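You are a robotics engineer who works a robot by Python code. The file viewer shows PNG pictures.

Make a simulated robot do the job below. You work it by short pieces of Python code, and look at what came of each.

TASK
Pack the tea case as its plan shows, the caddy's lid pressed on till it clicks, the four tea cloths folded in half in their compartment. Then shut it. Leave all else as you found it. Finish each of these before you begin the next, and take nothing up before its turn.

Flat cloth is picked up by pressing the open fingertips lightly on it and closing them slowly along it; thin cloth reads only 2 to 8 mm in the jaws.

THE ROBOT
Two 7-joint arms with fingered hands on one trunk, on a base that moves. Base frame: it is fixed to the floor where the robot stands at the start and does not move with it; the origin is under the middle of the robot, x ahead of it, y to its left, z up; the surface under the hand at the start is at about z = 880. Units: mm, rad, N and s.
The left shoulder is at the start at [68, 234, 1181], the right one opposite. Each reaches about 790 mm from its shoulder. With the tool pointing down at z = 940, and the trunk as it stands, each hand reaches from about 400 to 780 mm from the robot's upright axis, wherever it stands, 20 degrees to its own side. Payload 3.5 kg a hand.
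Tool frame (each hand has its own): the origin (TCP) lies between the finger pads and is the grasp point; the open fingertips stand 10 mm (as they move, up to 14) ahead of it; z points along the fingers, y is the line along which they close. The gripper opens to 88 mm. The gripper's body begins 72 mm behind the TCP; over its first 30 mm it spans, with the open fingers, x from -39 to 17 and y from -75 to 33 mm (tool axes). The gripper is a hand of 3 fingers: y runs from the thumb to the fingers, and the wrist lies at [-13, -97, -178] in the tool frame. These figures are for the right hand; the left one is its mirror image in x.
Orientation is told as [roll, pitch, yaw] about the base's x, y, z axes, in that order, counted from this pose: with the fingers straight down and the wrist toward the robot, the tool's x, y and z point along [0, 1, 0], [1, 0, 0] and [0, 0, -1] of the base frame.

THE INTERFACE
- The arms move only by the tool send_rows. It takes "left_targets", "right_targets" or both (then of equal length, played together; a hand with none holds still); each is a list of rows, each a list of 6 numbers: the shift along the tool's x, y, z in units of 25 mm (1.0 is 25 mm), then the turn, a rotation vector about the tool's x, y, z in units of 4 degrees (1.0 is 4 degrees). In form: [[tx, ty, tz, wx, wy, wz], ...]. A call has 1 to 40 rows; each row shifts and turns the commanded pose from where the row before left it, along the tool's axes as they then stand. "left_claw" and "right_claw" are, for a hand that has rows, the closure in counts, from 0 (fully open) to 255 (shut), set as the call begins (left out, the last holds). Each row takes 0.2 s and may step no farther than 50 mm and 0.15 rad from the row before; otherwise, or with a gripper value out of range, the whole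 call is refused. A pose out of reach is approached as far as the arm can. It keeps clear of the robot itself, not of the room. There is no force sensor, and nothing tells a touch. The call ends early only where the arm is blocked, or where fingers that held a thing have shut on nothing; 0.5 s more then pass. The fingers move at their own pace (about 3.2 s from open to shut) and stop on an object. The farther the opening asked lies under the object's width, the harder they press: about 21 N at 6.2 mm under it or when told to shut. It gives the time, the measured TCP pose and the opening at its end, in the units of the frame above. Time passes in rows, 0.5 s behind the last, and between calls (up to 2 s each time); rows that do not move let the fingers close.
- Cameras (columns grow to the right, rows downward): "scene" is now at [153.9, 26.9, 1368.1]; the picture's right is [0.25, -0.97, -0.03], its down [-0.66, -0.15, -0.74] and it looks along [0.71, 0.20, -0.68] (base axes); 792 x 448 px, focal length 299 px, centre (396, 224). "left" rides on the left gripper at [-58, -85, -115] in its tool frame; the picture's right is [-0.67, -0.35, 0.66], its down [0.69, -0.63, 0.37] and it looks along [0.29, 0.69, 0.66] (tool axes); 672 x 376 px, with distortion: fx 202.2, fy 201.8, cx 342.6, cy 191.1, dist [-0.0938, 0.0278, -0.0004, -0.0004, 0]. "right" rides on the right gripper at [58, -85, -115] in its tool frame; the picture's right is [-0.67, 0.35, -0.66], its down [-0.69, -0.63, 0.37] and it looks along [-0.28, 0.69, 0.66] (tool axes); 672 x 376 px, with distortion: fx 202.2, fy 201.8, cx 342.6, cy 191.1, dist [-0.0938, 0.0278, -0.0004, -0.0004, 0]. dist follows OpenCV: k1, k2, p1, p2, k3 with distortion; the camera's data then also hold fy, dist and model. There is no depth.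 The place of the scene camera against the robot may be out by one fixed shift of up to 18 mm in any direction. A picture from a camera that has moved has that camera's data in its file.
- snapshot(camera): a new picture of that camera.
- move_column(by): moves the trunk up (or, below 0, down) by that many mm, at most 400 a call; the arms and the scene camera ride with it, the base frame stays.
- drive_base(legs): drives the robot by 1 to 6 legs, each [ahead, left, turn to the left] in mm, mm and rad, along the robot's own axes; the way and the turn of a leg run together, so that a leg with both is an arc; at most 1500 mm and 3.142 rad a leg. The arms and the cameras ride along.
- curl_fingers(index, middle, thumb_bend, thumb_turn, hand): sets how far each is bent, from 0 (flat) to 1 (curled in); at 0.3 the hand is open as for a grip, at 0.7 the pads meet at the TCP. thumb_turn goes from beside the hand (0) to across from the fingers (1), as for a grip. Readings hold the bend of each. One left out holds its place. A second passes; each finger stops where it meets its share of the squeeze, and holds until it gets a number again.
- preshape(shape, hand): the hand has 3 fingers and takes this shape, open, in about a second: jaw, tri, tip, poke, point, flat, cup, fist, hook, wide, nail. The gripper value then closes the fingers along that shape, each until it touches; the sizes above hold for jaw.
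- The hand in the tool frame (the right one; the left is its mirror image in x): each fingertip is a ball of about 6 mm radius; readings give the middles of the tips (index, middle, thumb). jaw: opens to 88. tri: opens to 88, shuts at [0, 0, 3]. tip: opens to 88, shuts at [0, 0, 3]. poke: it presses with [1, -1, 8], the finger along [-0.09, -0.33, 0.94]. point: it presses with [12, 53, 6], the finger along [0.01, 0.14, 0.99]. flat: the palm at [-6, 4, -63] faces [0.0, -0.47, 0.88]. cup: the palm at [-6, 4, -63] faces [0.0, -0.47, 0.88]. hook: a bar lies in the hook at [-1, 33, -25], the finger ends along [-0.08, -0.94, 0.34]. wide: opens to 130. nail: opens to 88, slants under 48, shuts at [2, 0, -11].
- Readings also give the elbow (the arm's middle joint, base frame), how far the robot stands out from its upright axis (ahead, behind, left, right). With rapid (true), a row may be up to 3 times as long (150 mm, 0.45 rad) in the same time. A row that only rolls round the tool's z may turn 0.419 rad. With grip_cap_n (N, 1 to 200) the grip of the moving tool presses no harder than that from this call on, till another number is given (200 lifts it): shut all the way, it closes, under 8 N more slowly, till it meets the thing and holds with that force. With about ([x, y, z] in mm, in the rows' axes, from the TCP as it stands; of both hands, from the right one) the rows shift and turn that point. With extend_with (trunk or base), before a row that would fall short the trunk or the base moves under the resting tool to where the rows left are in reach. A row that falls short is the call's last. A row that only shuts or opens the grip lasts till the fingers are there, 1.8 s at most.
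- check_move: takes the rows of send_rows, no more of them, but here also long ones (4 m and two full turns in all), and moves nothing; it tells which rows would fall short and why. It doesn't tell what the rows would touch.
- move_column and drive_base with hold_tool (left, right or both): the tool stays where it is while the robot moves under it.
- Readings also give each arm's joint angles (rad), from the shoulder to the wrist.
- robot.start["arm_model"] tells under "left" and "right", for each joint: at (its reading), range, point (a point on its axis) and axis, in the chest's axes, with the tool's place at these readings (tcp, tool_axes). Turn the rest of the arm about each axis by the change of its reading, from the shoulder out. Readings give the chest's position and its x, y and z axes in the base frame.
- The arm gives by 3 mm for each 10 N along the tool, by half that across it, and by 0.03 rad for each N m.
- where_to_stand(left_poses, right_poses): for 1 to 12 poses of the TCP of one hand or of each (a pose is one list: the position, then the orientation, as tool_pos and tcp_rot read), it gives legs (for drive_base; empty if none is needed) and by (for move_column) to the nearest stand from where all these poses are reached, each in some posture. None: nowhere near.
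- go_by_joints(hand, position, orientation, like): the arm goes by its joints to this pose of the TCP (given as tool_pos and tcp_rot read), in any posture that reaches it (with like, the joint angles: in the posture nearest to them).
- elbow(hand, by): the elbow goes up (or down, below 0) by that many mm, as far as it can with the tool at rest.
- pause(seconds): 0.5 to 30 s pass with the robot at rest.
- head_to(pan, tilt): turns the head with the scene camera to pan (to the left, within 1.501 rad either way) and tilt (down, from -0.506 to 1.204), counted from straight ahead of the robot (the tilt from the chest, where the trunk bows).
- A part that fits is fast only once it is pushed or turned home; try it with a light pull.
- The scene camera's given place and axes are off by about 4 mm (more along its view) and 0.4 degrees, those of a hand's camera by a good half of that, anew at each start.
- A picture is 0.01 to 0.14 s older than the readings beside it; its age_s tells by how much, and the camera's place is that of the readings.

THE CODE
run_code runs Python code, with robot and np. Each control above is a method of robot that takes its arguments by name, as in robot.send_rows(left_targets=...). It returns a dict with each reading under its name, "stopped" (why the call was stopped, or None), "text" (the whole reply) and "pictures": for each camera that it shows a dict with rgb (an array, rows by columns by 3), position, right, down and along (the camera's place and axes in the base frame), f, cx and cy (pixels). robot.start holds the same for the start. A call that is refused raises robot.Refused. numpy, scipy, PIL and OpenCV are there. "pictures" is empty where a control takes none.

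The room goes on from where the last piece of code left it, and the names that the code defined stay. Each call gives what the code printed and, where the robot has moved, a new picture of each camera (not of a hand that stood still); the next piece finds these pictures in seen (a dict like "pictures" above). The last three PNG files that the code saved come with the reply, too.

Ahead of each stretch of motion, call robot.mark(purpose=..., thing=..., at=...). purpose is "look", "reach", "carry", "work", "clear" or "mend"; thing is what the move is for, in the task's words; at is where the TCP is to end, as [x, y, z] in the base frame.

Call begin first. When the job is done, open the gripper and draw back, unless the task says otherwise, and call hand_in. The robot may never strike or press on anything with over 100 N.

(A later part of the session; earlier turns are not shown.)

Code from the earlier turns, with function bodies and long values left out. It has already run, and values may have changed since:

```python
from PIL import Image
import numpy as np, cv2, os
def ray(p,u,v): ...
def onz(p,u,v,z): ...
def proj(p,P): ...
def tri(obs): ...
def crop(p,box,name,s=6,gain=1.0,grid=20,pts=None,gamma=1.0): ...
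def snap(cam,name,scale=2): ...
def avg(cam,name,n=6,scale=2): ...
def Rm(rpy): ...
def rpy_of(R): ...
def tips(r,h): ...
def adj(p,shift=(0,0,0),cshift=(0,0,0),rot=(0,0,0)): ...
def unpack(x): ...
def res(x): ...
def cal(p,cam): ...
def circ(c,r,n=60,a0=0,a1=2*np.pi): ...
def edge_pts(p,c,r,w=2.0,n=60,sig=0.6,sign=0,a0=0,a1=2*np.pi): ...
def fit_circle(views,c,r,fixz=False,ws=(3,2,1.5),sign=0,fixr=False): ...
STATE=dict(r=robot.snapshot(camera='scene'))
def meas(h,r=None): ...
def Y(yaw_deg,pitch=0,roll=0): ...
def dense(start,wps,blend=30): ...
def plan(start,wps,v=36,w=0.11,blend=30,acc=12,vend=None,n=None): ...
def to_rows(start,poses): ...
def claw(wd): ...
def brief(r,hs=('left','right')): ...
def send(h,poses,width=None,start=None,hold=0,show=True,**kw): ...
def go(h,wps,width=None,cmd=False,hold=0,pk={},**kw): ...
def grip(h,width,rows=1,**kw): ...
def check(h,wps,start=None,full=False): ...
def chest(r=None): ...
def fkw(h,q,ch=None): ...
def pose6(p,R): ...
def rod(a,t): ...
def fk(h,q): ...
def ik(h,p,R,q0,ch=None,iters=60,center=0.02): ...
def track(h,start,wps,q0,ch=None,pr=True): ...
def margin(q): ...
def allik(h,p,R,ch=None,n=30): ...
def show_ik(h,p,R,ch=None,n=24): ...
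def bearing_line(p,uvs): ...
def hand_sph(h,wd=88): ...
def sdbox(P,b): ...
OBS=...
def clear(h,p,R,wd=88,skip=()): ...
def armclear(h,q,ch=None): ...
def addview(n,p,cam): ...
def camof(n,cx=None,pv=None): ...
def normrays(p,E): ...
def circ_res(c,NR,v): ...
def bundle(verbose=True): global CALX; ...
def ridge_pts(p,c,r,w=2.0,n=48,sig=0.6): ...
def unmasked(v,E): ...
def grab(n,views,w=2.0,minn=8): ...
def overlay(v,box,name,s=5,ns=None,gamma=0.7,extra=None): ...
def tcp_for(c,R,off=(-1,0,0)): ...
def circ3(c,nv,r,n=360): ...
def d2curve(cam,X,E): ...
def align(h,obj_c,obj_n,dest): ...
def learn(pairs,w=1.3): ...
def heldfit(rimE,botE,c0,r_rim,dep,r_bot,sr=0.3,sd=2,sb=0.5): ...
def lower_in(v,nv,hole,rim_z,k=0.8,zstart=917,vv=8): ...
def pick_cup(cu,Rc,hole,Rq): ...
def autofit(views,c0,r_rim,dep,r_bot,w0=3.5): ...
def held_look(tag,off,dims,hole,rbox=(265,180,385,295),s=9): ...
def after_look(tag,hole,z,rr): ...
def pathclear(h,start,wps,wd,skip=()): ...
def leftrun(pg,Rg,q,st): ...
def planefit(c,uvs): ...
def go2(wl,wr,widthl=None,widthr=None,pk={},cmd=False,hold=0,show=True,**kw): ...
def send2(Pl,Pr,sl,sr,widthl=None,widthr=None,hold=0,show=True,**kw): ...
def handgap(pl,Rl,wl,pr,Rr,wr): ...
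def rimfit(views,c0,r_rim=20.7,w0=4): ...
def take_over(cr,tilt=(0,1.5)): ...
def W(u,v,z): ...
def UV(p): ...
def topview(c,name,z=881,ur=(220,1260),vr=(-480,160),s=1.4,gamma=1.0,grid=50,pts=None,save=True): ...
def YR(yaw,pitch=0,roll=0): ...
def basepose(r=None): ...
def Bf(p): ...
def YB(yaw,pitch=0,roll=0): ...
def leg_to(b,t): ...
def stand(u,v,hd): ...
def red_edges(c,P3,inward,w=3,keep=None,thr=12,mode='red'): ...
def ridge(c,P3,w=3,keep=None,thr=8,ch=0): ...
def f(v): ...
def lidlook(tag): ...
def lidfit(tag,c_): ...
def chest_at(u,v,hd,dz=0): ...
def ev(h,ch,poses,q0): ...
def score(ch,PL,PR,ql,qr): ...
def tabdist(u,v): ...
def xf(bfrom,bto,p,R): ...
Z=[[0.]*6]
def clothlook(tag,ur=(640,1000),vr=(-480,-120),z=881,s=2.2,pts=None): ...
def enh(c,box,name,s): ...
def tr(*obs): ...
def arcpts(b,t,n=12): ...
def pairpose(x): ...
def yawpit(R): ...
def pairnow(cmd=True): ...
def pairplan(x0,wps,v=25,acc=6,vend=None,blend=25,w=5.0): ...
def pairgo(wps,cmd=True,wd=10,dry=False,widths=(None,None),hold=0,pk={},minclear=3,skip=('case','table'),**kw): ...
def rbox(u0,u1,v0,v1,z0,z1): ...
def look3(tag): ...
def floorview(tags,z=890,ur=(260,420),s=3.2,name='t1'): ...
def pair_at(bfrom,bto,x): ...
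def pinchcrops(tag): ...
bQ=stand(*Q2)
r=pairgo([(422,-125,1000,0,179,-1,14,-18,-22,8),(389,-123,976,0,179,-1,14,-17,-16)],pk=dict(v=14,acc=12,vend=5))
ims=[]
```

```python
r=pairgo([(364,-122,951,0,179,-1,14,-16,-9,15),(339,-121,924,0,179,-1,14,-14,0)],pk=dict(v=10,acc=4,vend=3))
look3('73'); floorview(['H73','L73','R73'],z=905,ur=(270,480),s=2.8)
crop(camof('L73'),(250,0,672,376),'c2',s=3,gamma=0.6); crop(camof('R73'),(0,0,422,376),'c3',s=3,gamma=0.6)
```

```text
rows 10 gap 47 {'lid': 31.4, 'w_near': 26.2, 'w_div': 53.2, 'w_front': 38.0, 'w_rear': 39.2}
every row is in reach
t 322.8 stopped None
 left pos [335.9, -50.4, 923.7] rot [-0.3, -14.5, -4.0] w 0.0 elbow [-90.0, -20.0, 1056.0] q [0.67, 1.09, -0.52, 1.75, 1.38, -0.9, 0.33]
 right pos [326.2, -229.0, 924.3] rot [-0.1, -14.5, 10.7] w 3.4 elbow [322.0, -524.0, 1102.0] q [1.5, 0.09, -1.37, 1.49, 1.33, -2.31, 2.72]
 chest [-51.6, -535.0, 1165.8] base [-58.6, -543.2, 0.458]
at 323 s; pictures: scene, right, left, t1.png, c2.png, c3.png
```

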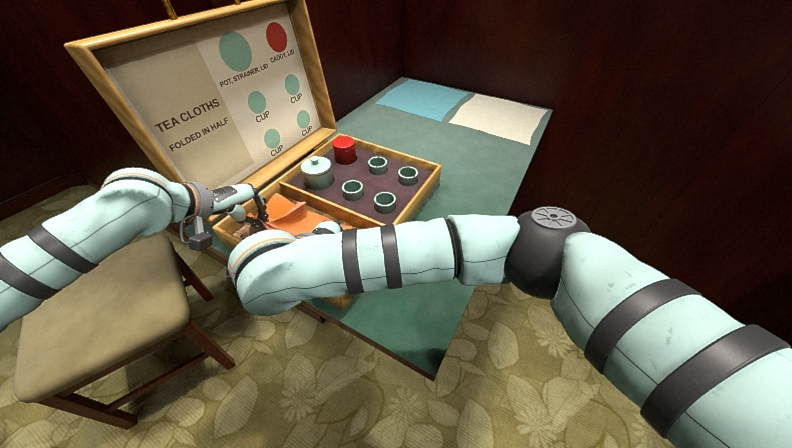

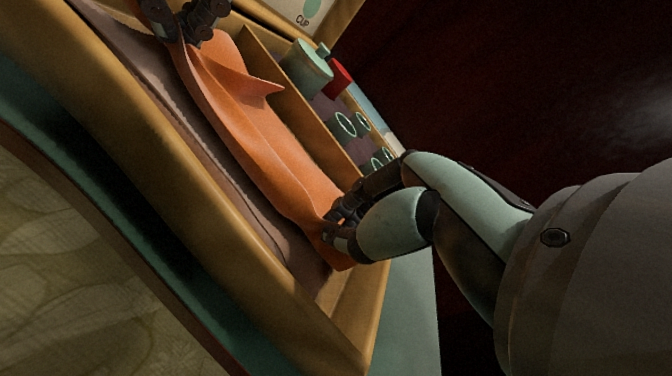

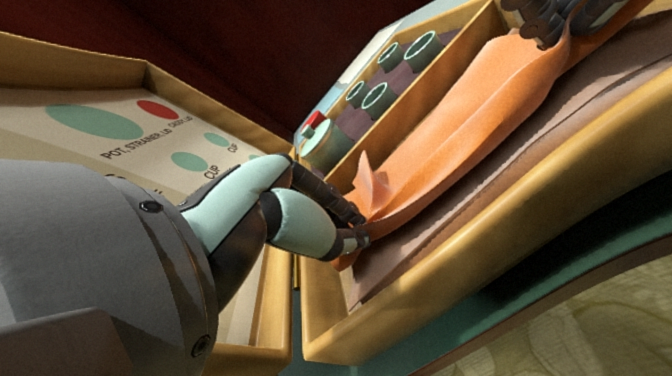

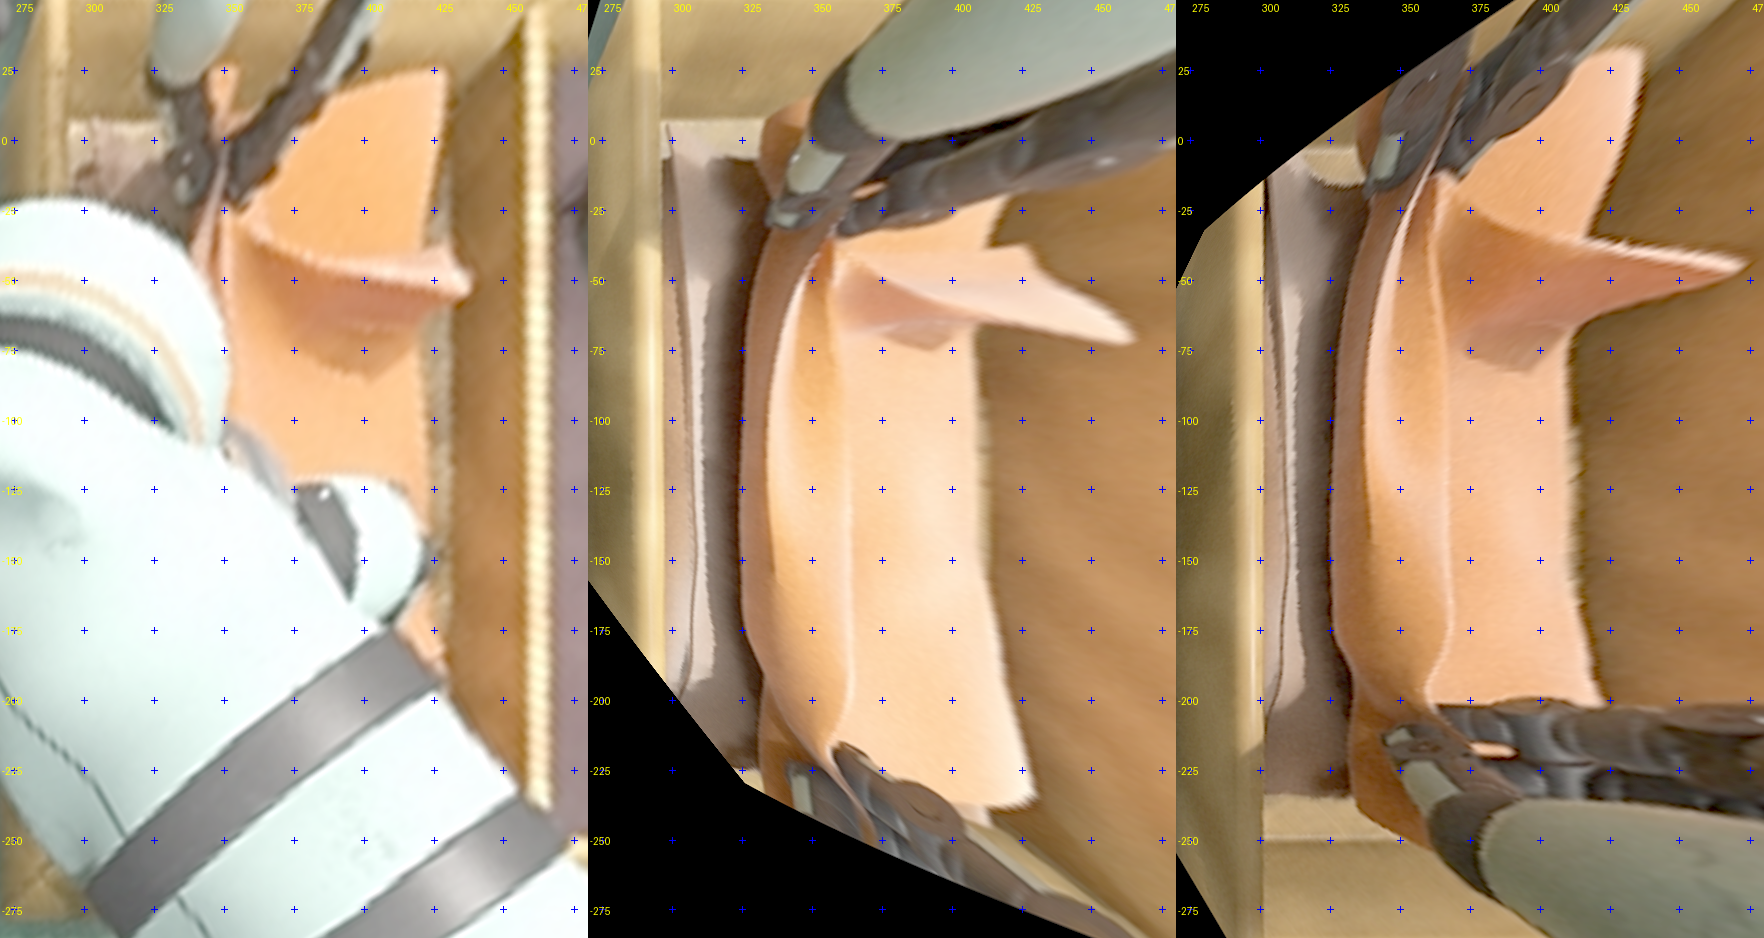

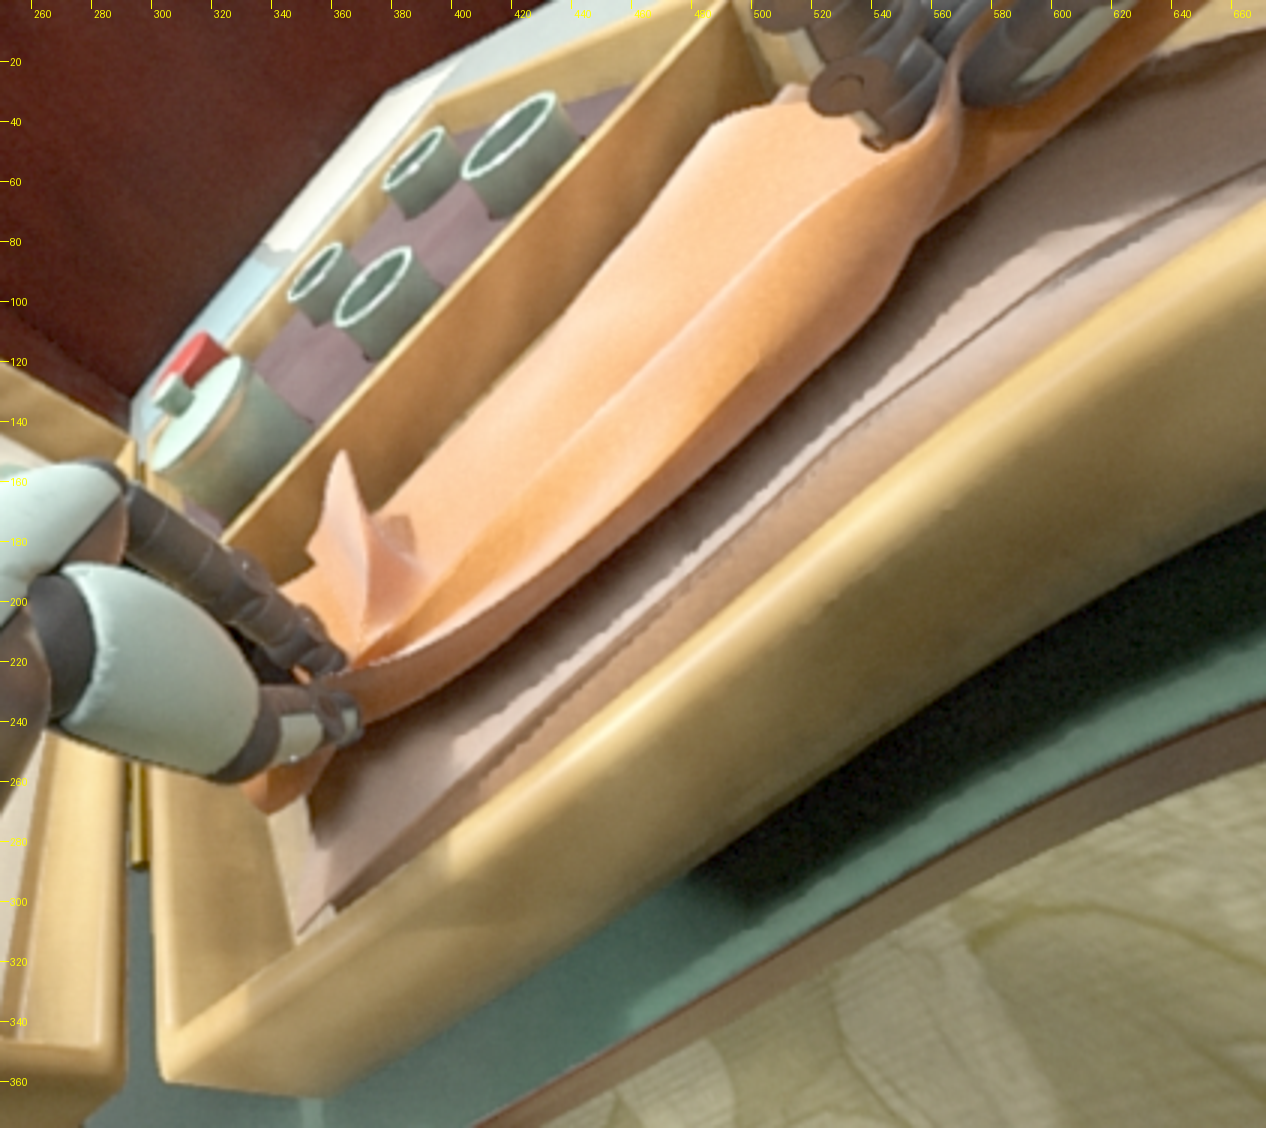

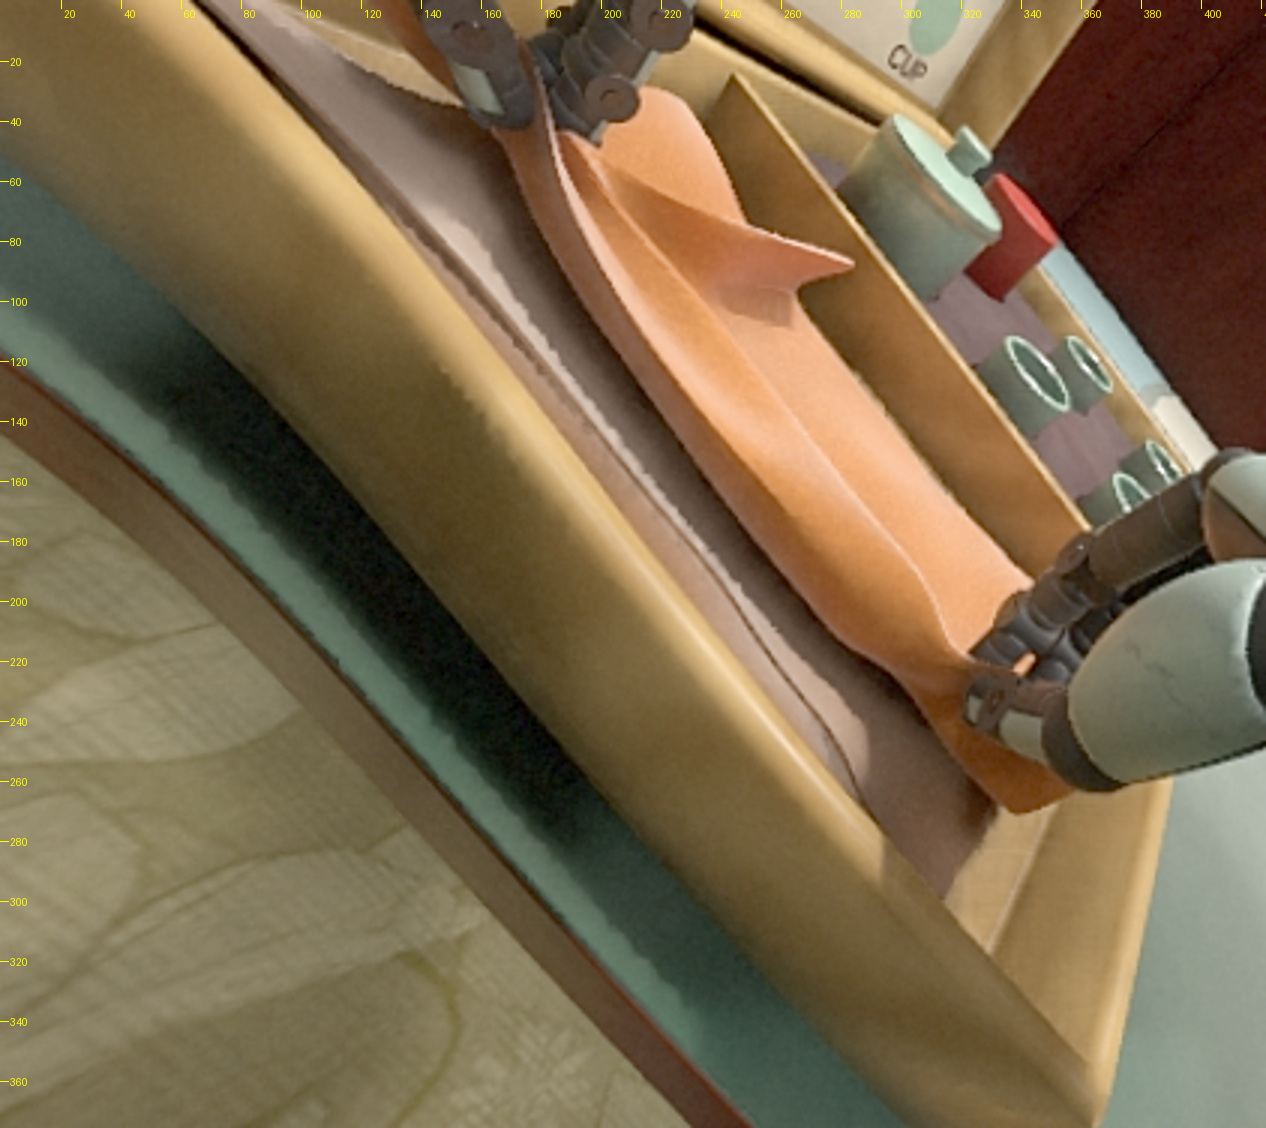

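```python
r=pairgo([(337,-121,916,0,179,-1,14,-14,0)],pk=dict(v=4,acc=3),show=False)
robot.mark(purpose='clear',thing="tea cloth (orange)",at=[float(x) for x in W(337,-210,960)])
r=robot.send_rows(left_targets=Z*4,right_targets=Z*4,left_claw=claw(26),right_claw=claw(26),grip_cap_n=12); STATE['r']=r; brief(r); print(r['left_fingertips'],r['right_fingertips'])
look3('74'); floorview(['H74','L74','R74'],z=905,ur=(270,480),s=2.8)
crop(camof('L74'),(250,0,672,376),'c2',s=3,gamma=0.6); crop(camof('R74'),(0,0,422,376),'c3',s=3,gamma=0.6)
```

```text
rows 3 gap 47 {'lid': 30.6, 'w_near': 21.3, 'w_front': 38.2, 'w_rear': 38.7}
every row is in reach
t 325.6 stopped None
 left pos [333.6, -50.5, 915.9] rot [-0.3, -14.4, -4.0] w 25.2 elbow [-92.0, -21.0, 1053.0] q [0.66, 1.09, -0.52, 1.75, 1.37, -0.89, 0.32]
 right pos [324.3, -228.5, 916.0] rot [-0.1, -14.5, 10.7] w 24.9 elbow [319.0, -523.0, 1098.0] q [1.49, 0.08, -1.38, 1.48, 1.31, -2.29, 2.72]
 chest [-51.6, -535.0, 1165.8] base [-58.6, -543.2, 0.458]
[[-5.2, 18.8, 3.5], [8.8, 18.7, 2.8], [0.7, -19.8, 2.0]] [[5.5, 18.7, 3.6], [-8.5, 19.4, 3.2], [0.8, -18.7, 3.0]]
at 326 s; pictures: scene, right, left, t1.png, c2.png, c3.png
```

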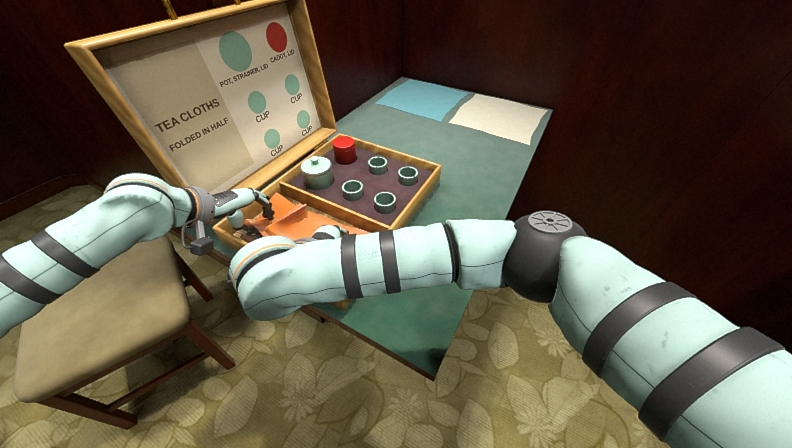

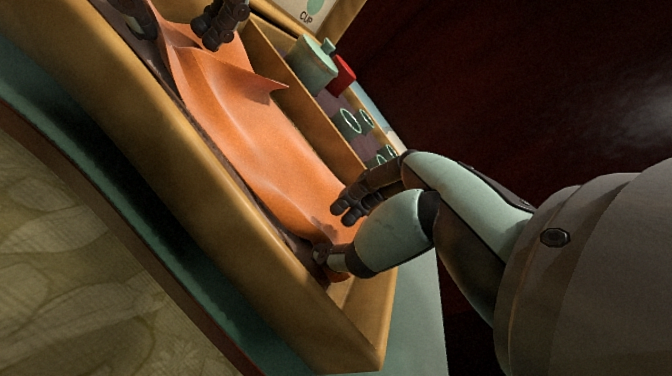

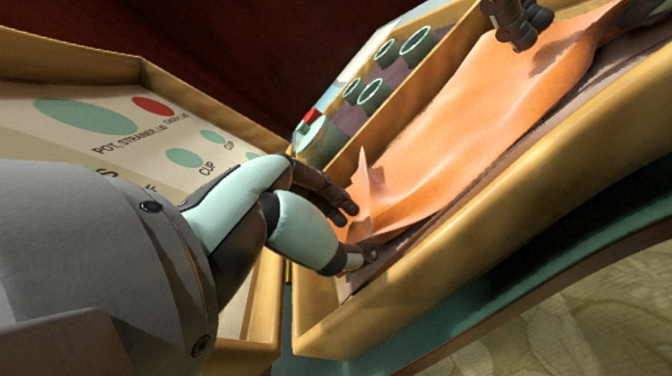

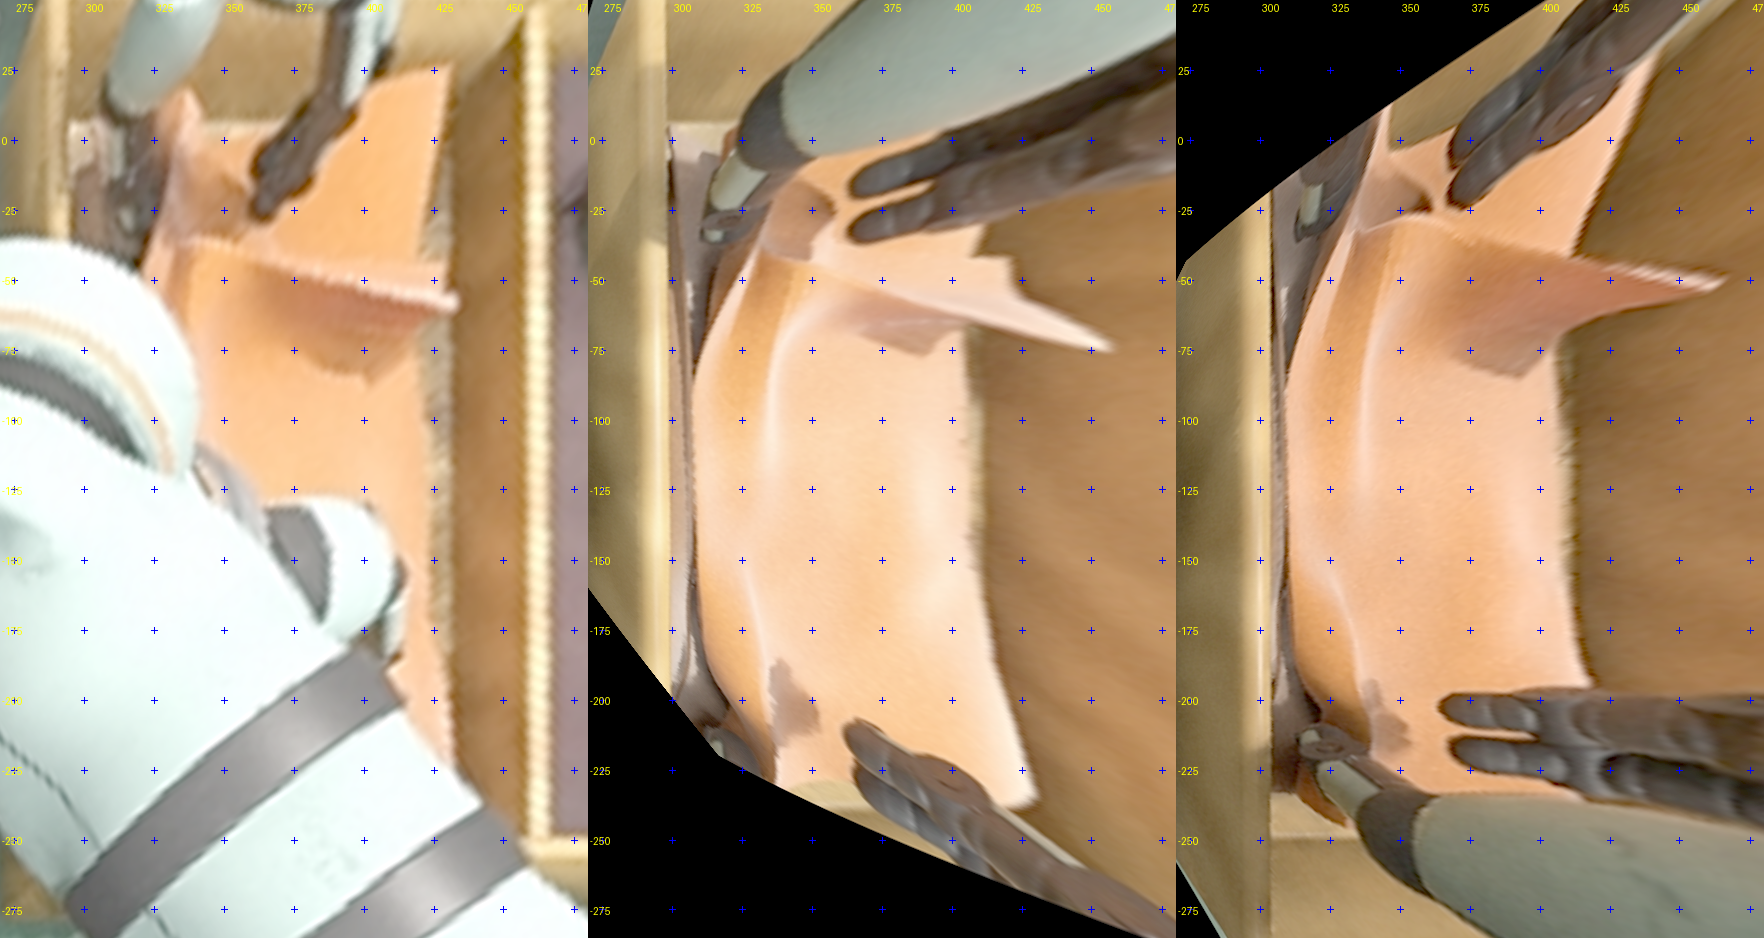

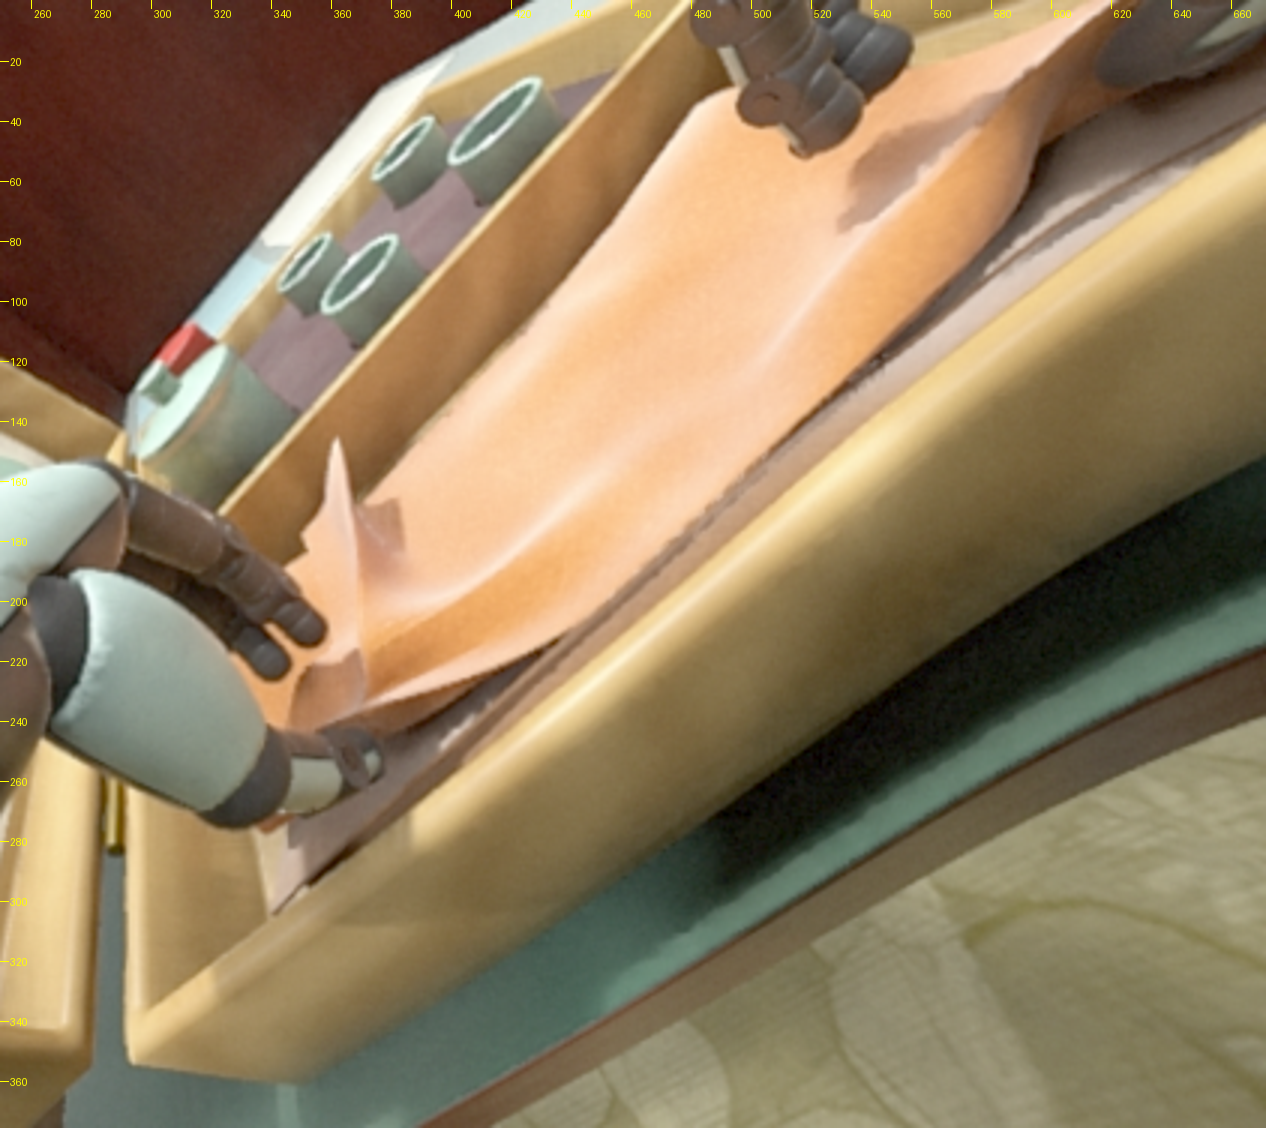

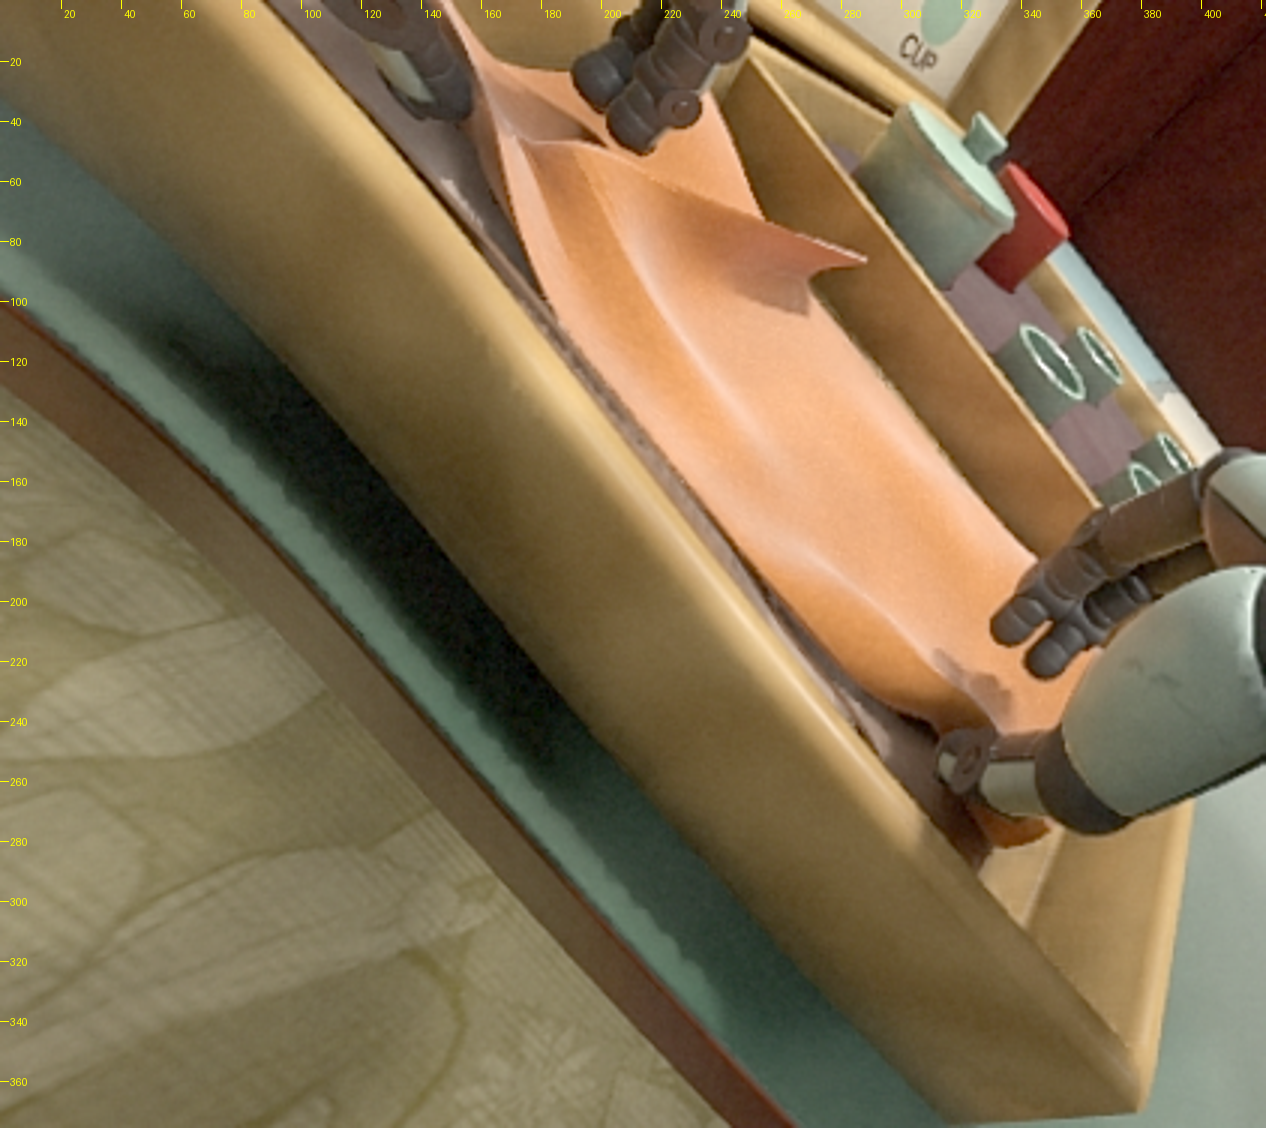

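```python
print(pairnow(True))
```

```text
[ 337. -121.  916.    0.  179.   -1.   14.  -14.    0.]
at 326 s; pictures: none, as the robot has not moved
```

```python
look3('75')
for k in 'HLR':
    c=camof(k+'75'); Image.fromarray(np.clip(255*(c['rgb']/255.)**0.7,0,255).astype('uint8')).resize((c['rgb'].shape[1]*2,c['rgb'].shape[0]*2),Image.LANCZOS).save(k+'.png')
print(OBS)
```

```text
{'table': (array([ 732.632, -194.848,  859.5  ]), array([481. , 289.5,  20. ]), array([[ 0.998,  0.057,  0.   ],
       [-0.057,  0.998, -0.   ],
       [-0.   ,  0.   ,  1.   ]])), 'lid': (array([ 477.835,   49.677, 1079.082]), array([198.75,  24.8 , 150.3 ]), array([[ 0.998,  0.056,  0.007],
       [-0.057,  0.991,  0.123],
       [ 0.   , -0.124,  0.992]])), 'handle': (array([ 479.792,   70.913, 1250.   ]), array([68.,  8., 24.]), array([[ 0.998,  0.057,  0.   ],
       [-0.057,  0.998, -0.   ],
       [-0.   ,  0.   ,  1.   ]])), 'case': (array([ 466.847, -144.7  ,  904.5  ]), array([197.7, 148.5,  24.8]), array([[ 0.998,  0.057,  0.   ],
       [-0.057,  0.998, -0.   ],
       [-0.   ,  0.   ,  1.   ]])), 'wall': (array([1575.026, 1049.395, 1000.   ]), array([1000., 1000., 1000.]), array([[ 0.998,  0.057,  0.   ],
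       [-0.057,  0.998, -0.   ],
       [-0.   ,  0.   ,  1.   ]])), 'back': (array([1393.363, -579.926, 1000.   ]), array([ 200., 2000., 1000.]), array([[ 0.998,  0.057,  0.   ],
       [-0.057,  0.998, -0.   ],
       [-0.   ,  0.   ,  1.   ]])), 'pot': (array([502.119, -65.071, 930.   ]), array([34., 34., 44.]), array([[ 0.998,  0.057,  0.   ],
       [-0.057,  0.998, -0.   ],
       [-0.   ,  0.   ,  1.   ]])), 'w_near': (array([ 272.803, -134.683,  904.5  ]), array([  4. , 150. ,  24.5]), array([[ 0.998,  0.057,  0.   ],
       [-0.057,  0.998, -0.   ],
       [-0.   ,  0.   ,  1.   ]])), 'w_div': (array([ 437.039, -144.009,  902.5  ]), array([  3.5, 150. ,  22.5]), array([[ 0.998,  0.057,  0.   ],
       [-0.057,  0.998, -0.   ],
       [-0.   ,  0.   ,  1.   ]])), 'w_front': (array([ 459.212, -291.503,  904.5  ]), array([199. ,   4. ,  24.5]), array([[ 0.998,  0.057,  0.   ],
       [-0.057,  0.998, -0.   ],
       [-0.   ,  0.   ,  1.   ]])), 'w_rear': (array([475.767,   0.028, 904.5  ]), array([199. ,   4. ,  24.5]), array([[ 0.998,  0.057,  0.   ],
       [-0.057,  0.998, -0.   ],
       [-0.   ,  0.   ,  1.   ]]))}
at 326 s; pictures: H.png, L.png, R.png
```

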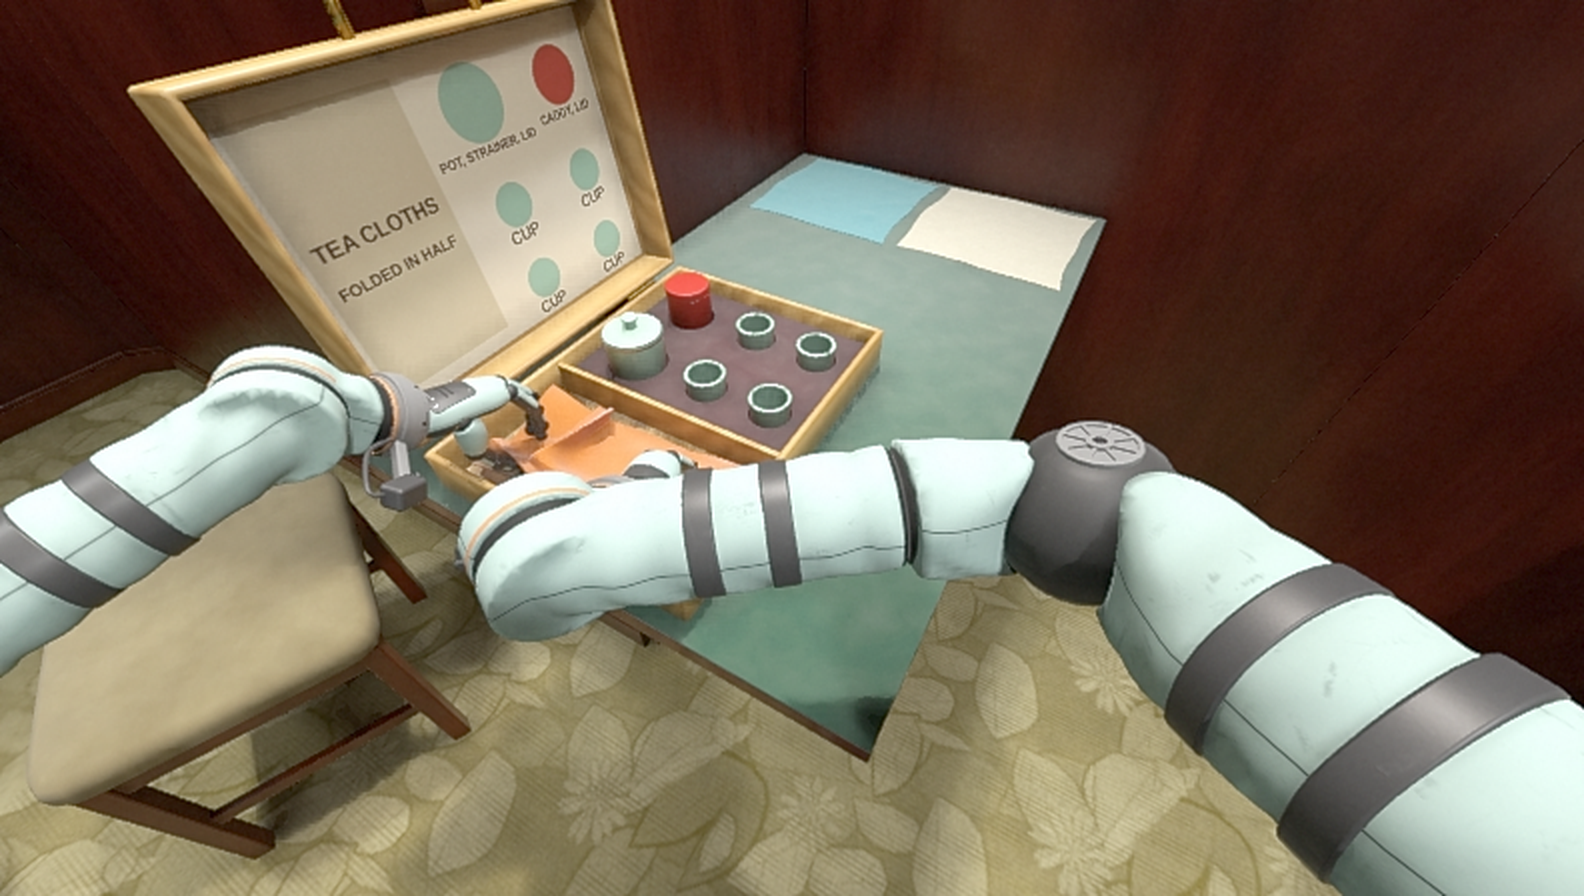

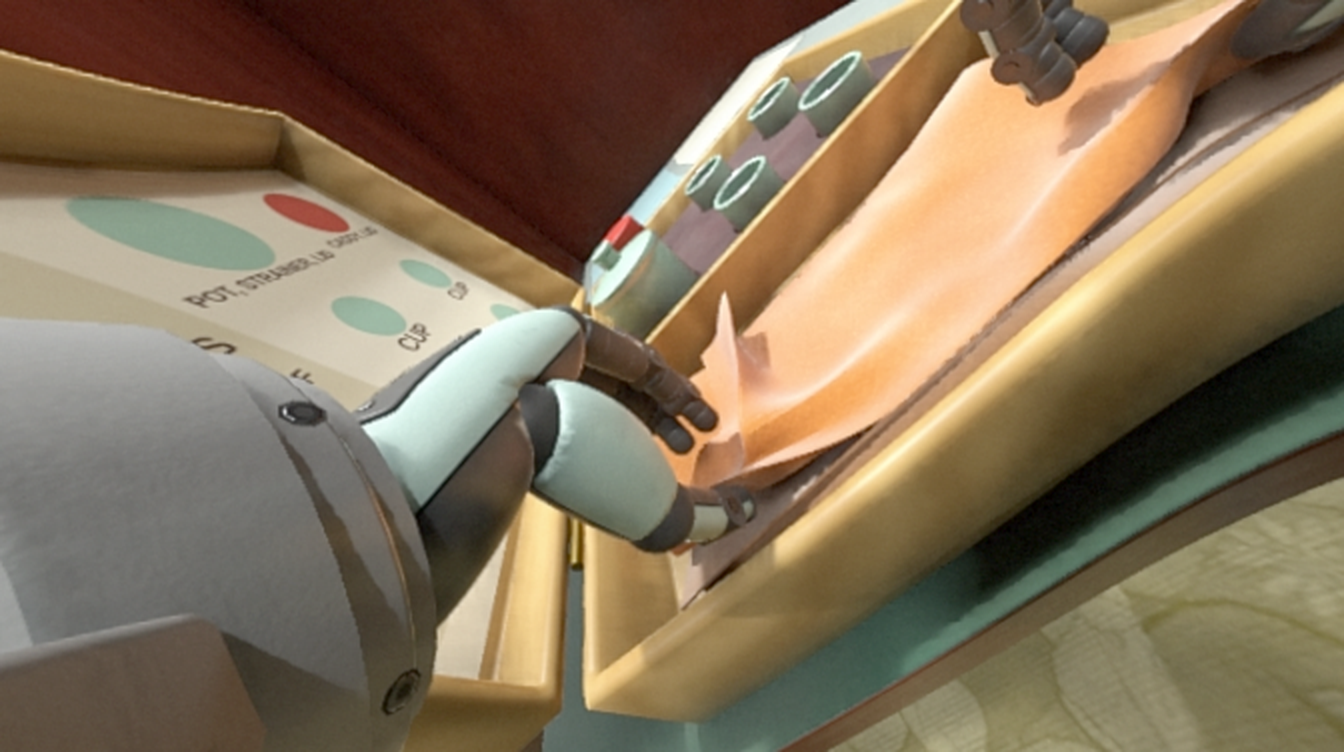

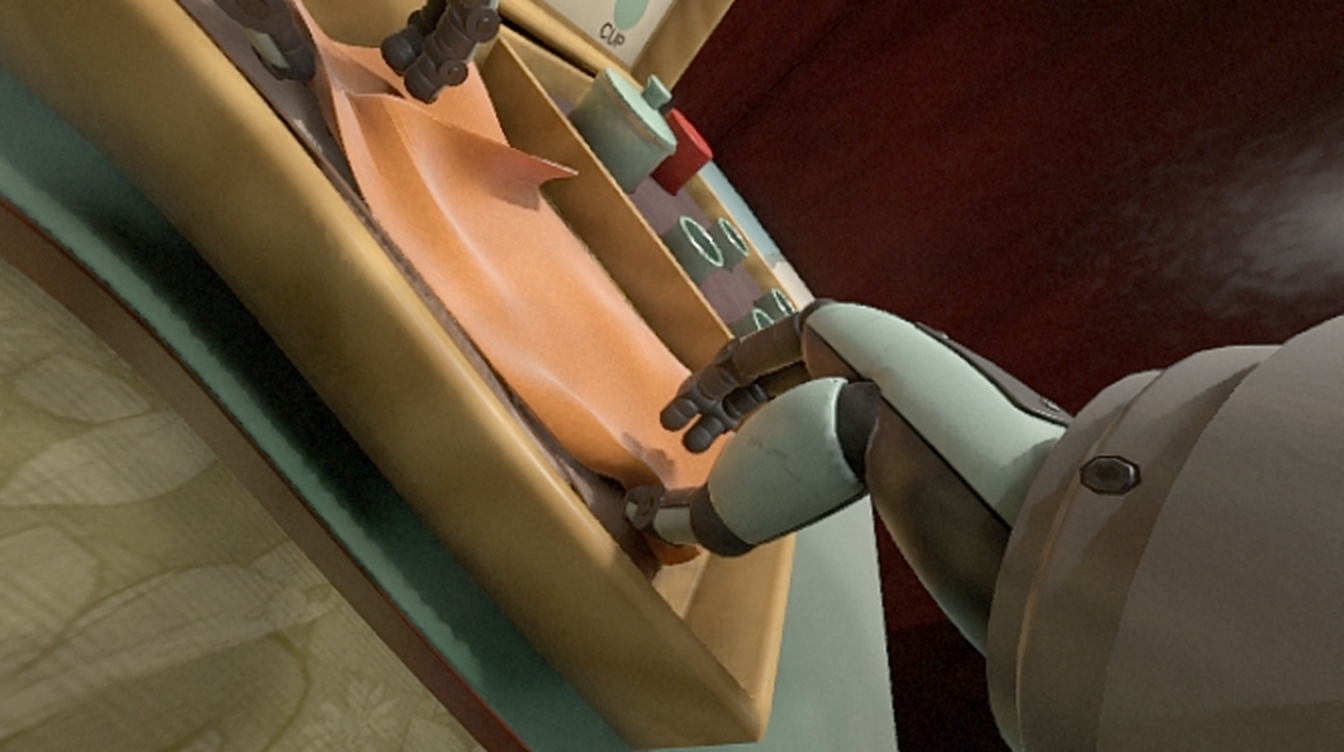

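```python
robot.mark(purpose='clear',thing='tea cloth (orange)',at=list(W(345,-121,985)))
r=pairgo([(333,-121,930,0,179,-1,14,-14,0,8),(345,-121,985,0,179,-1,14,-10,0)],wd=25,pk=dict(v=25,acc=8),minclear=-5)
look3('76')
ims=[]
for k in 'HLR':
    c=camof(k+'76'); Image.fromarray(np.clip(255*(c['rgb']/255.)**0.7,0,255).astype('uint8')).resize((c['rgb'].shape[1]*2,c['rgb'].shape[0]*2),Image.LANCZOS).save(k+'.png')
```

```text
rows 6 gap 45 {'lid': 31.5, 'w_near': 17.0, 'w_front': 37.1, 'w_rear': 39.2}
every row is in reach
t 327.3 stopped None
 left pos [341.9, -50.8, 984.6] rot [0.1, -10.1, -4.4] w 25.2 elbow [-68.0, -9.0, 1097.0] q [0.85, 1.15, -0.56, 1.75, 1.55, -1.11, 0.43]
 right pos [332.9, -229.4, 984.7] rot [0.0, -10.0, 10.7] w 25.1 elbow [333.0, -527.0, 1134.0] q [1.58, 0.15, -1.23, 1.52, 1.51, -2.39, 2.68]
 chest [-51.2, -535.1, 1165.8] base [-58.6, -543.2, 0.458]
at 327 s; pictures: scene, right, left, H.png, L.png, R.png
```

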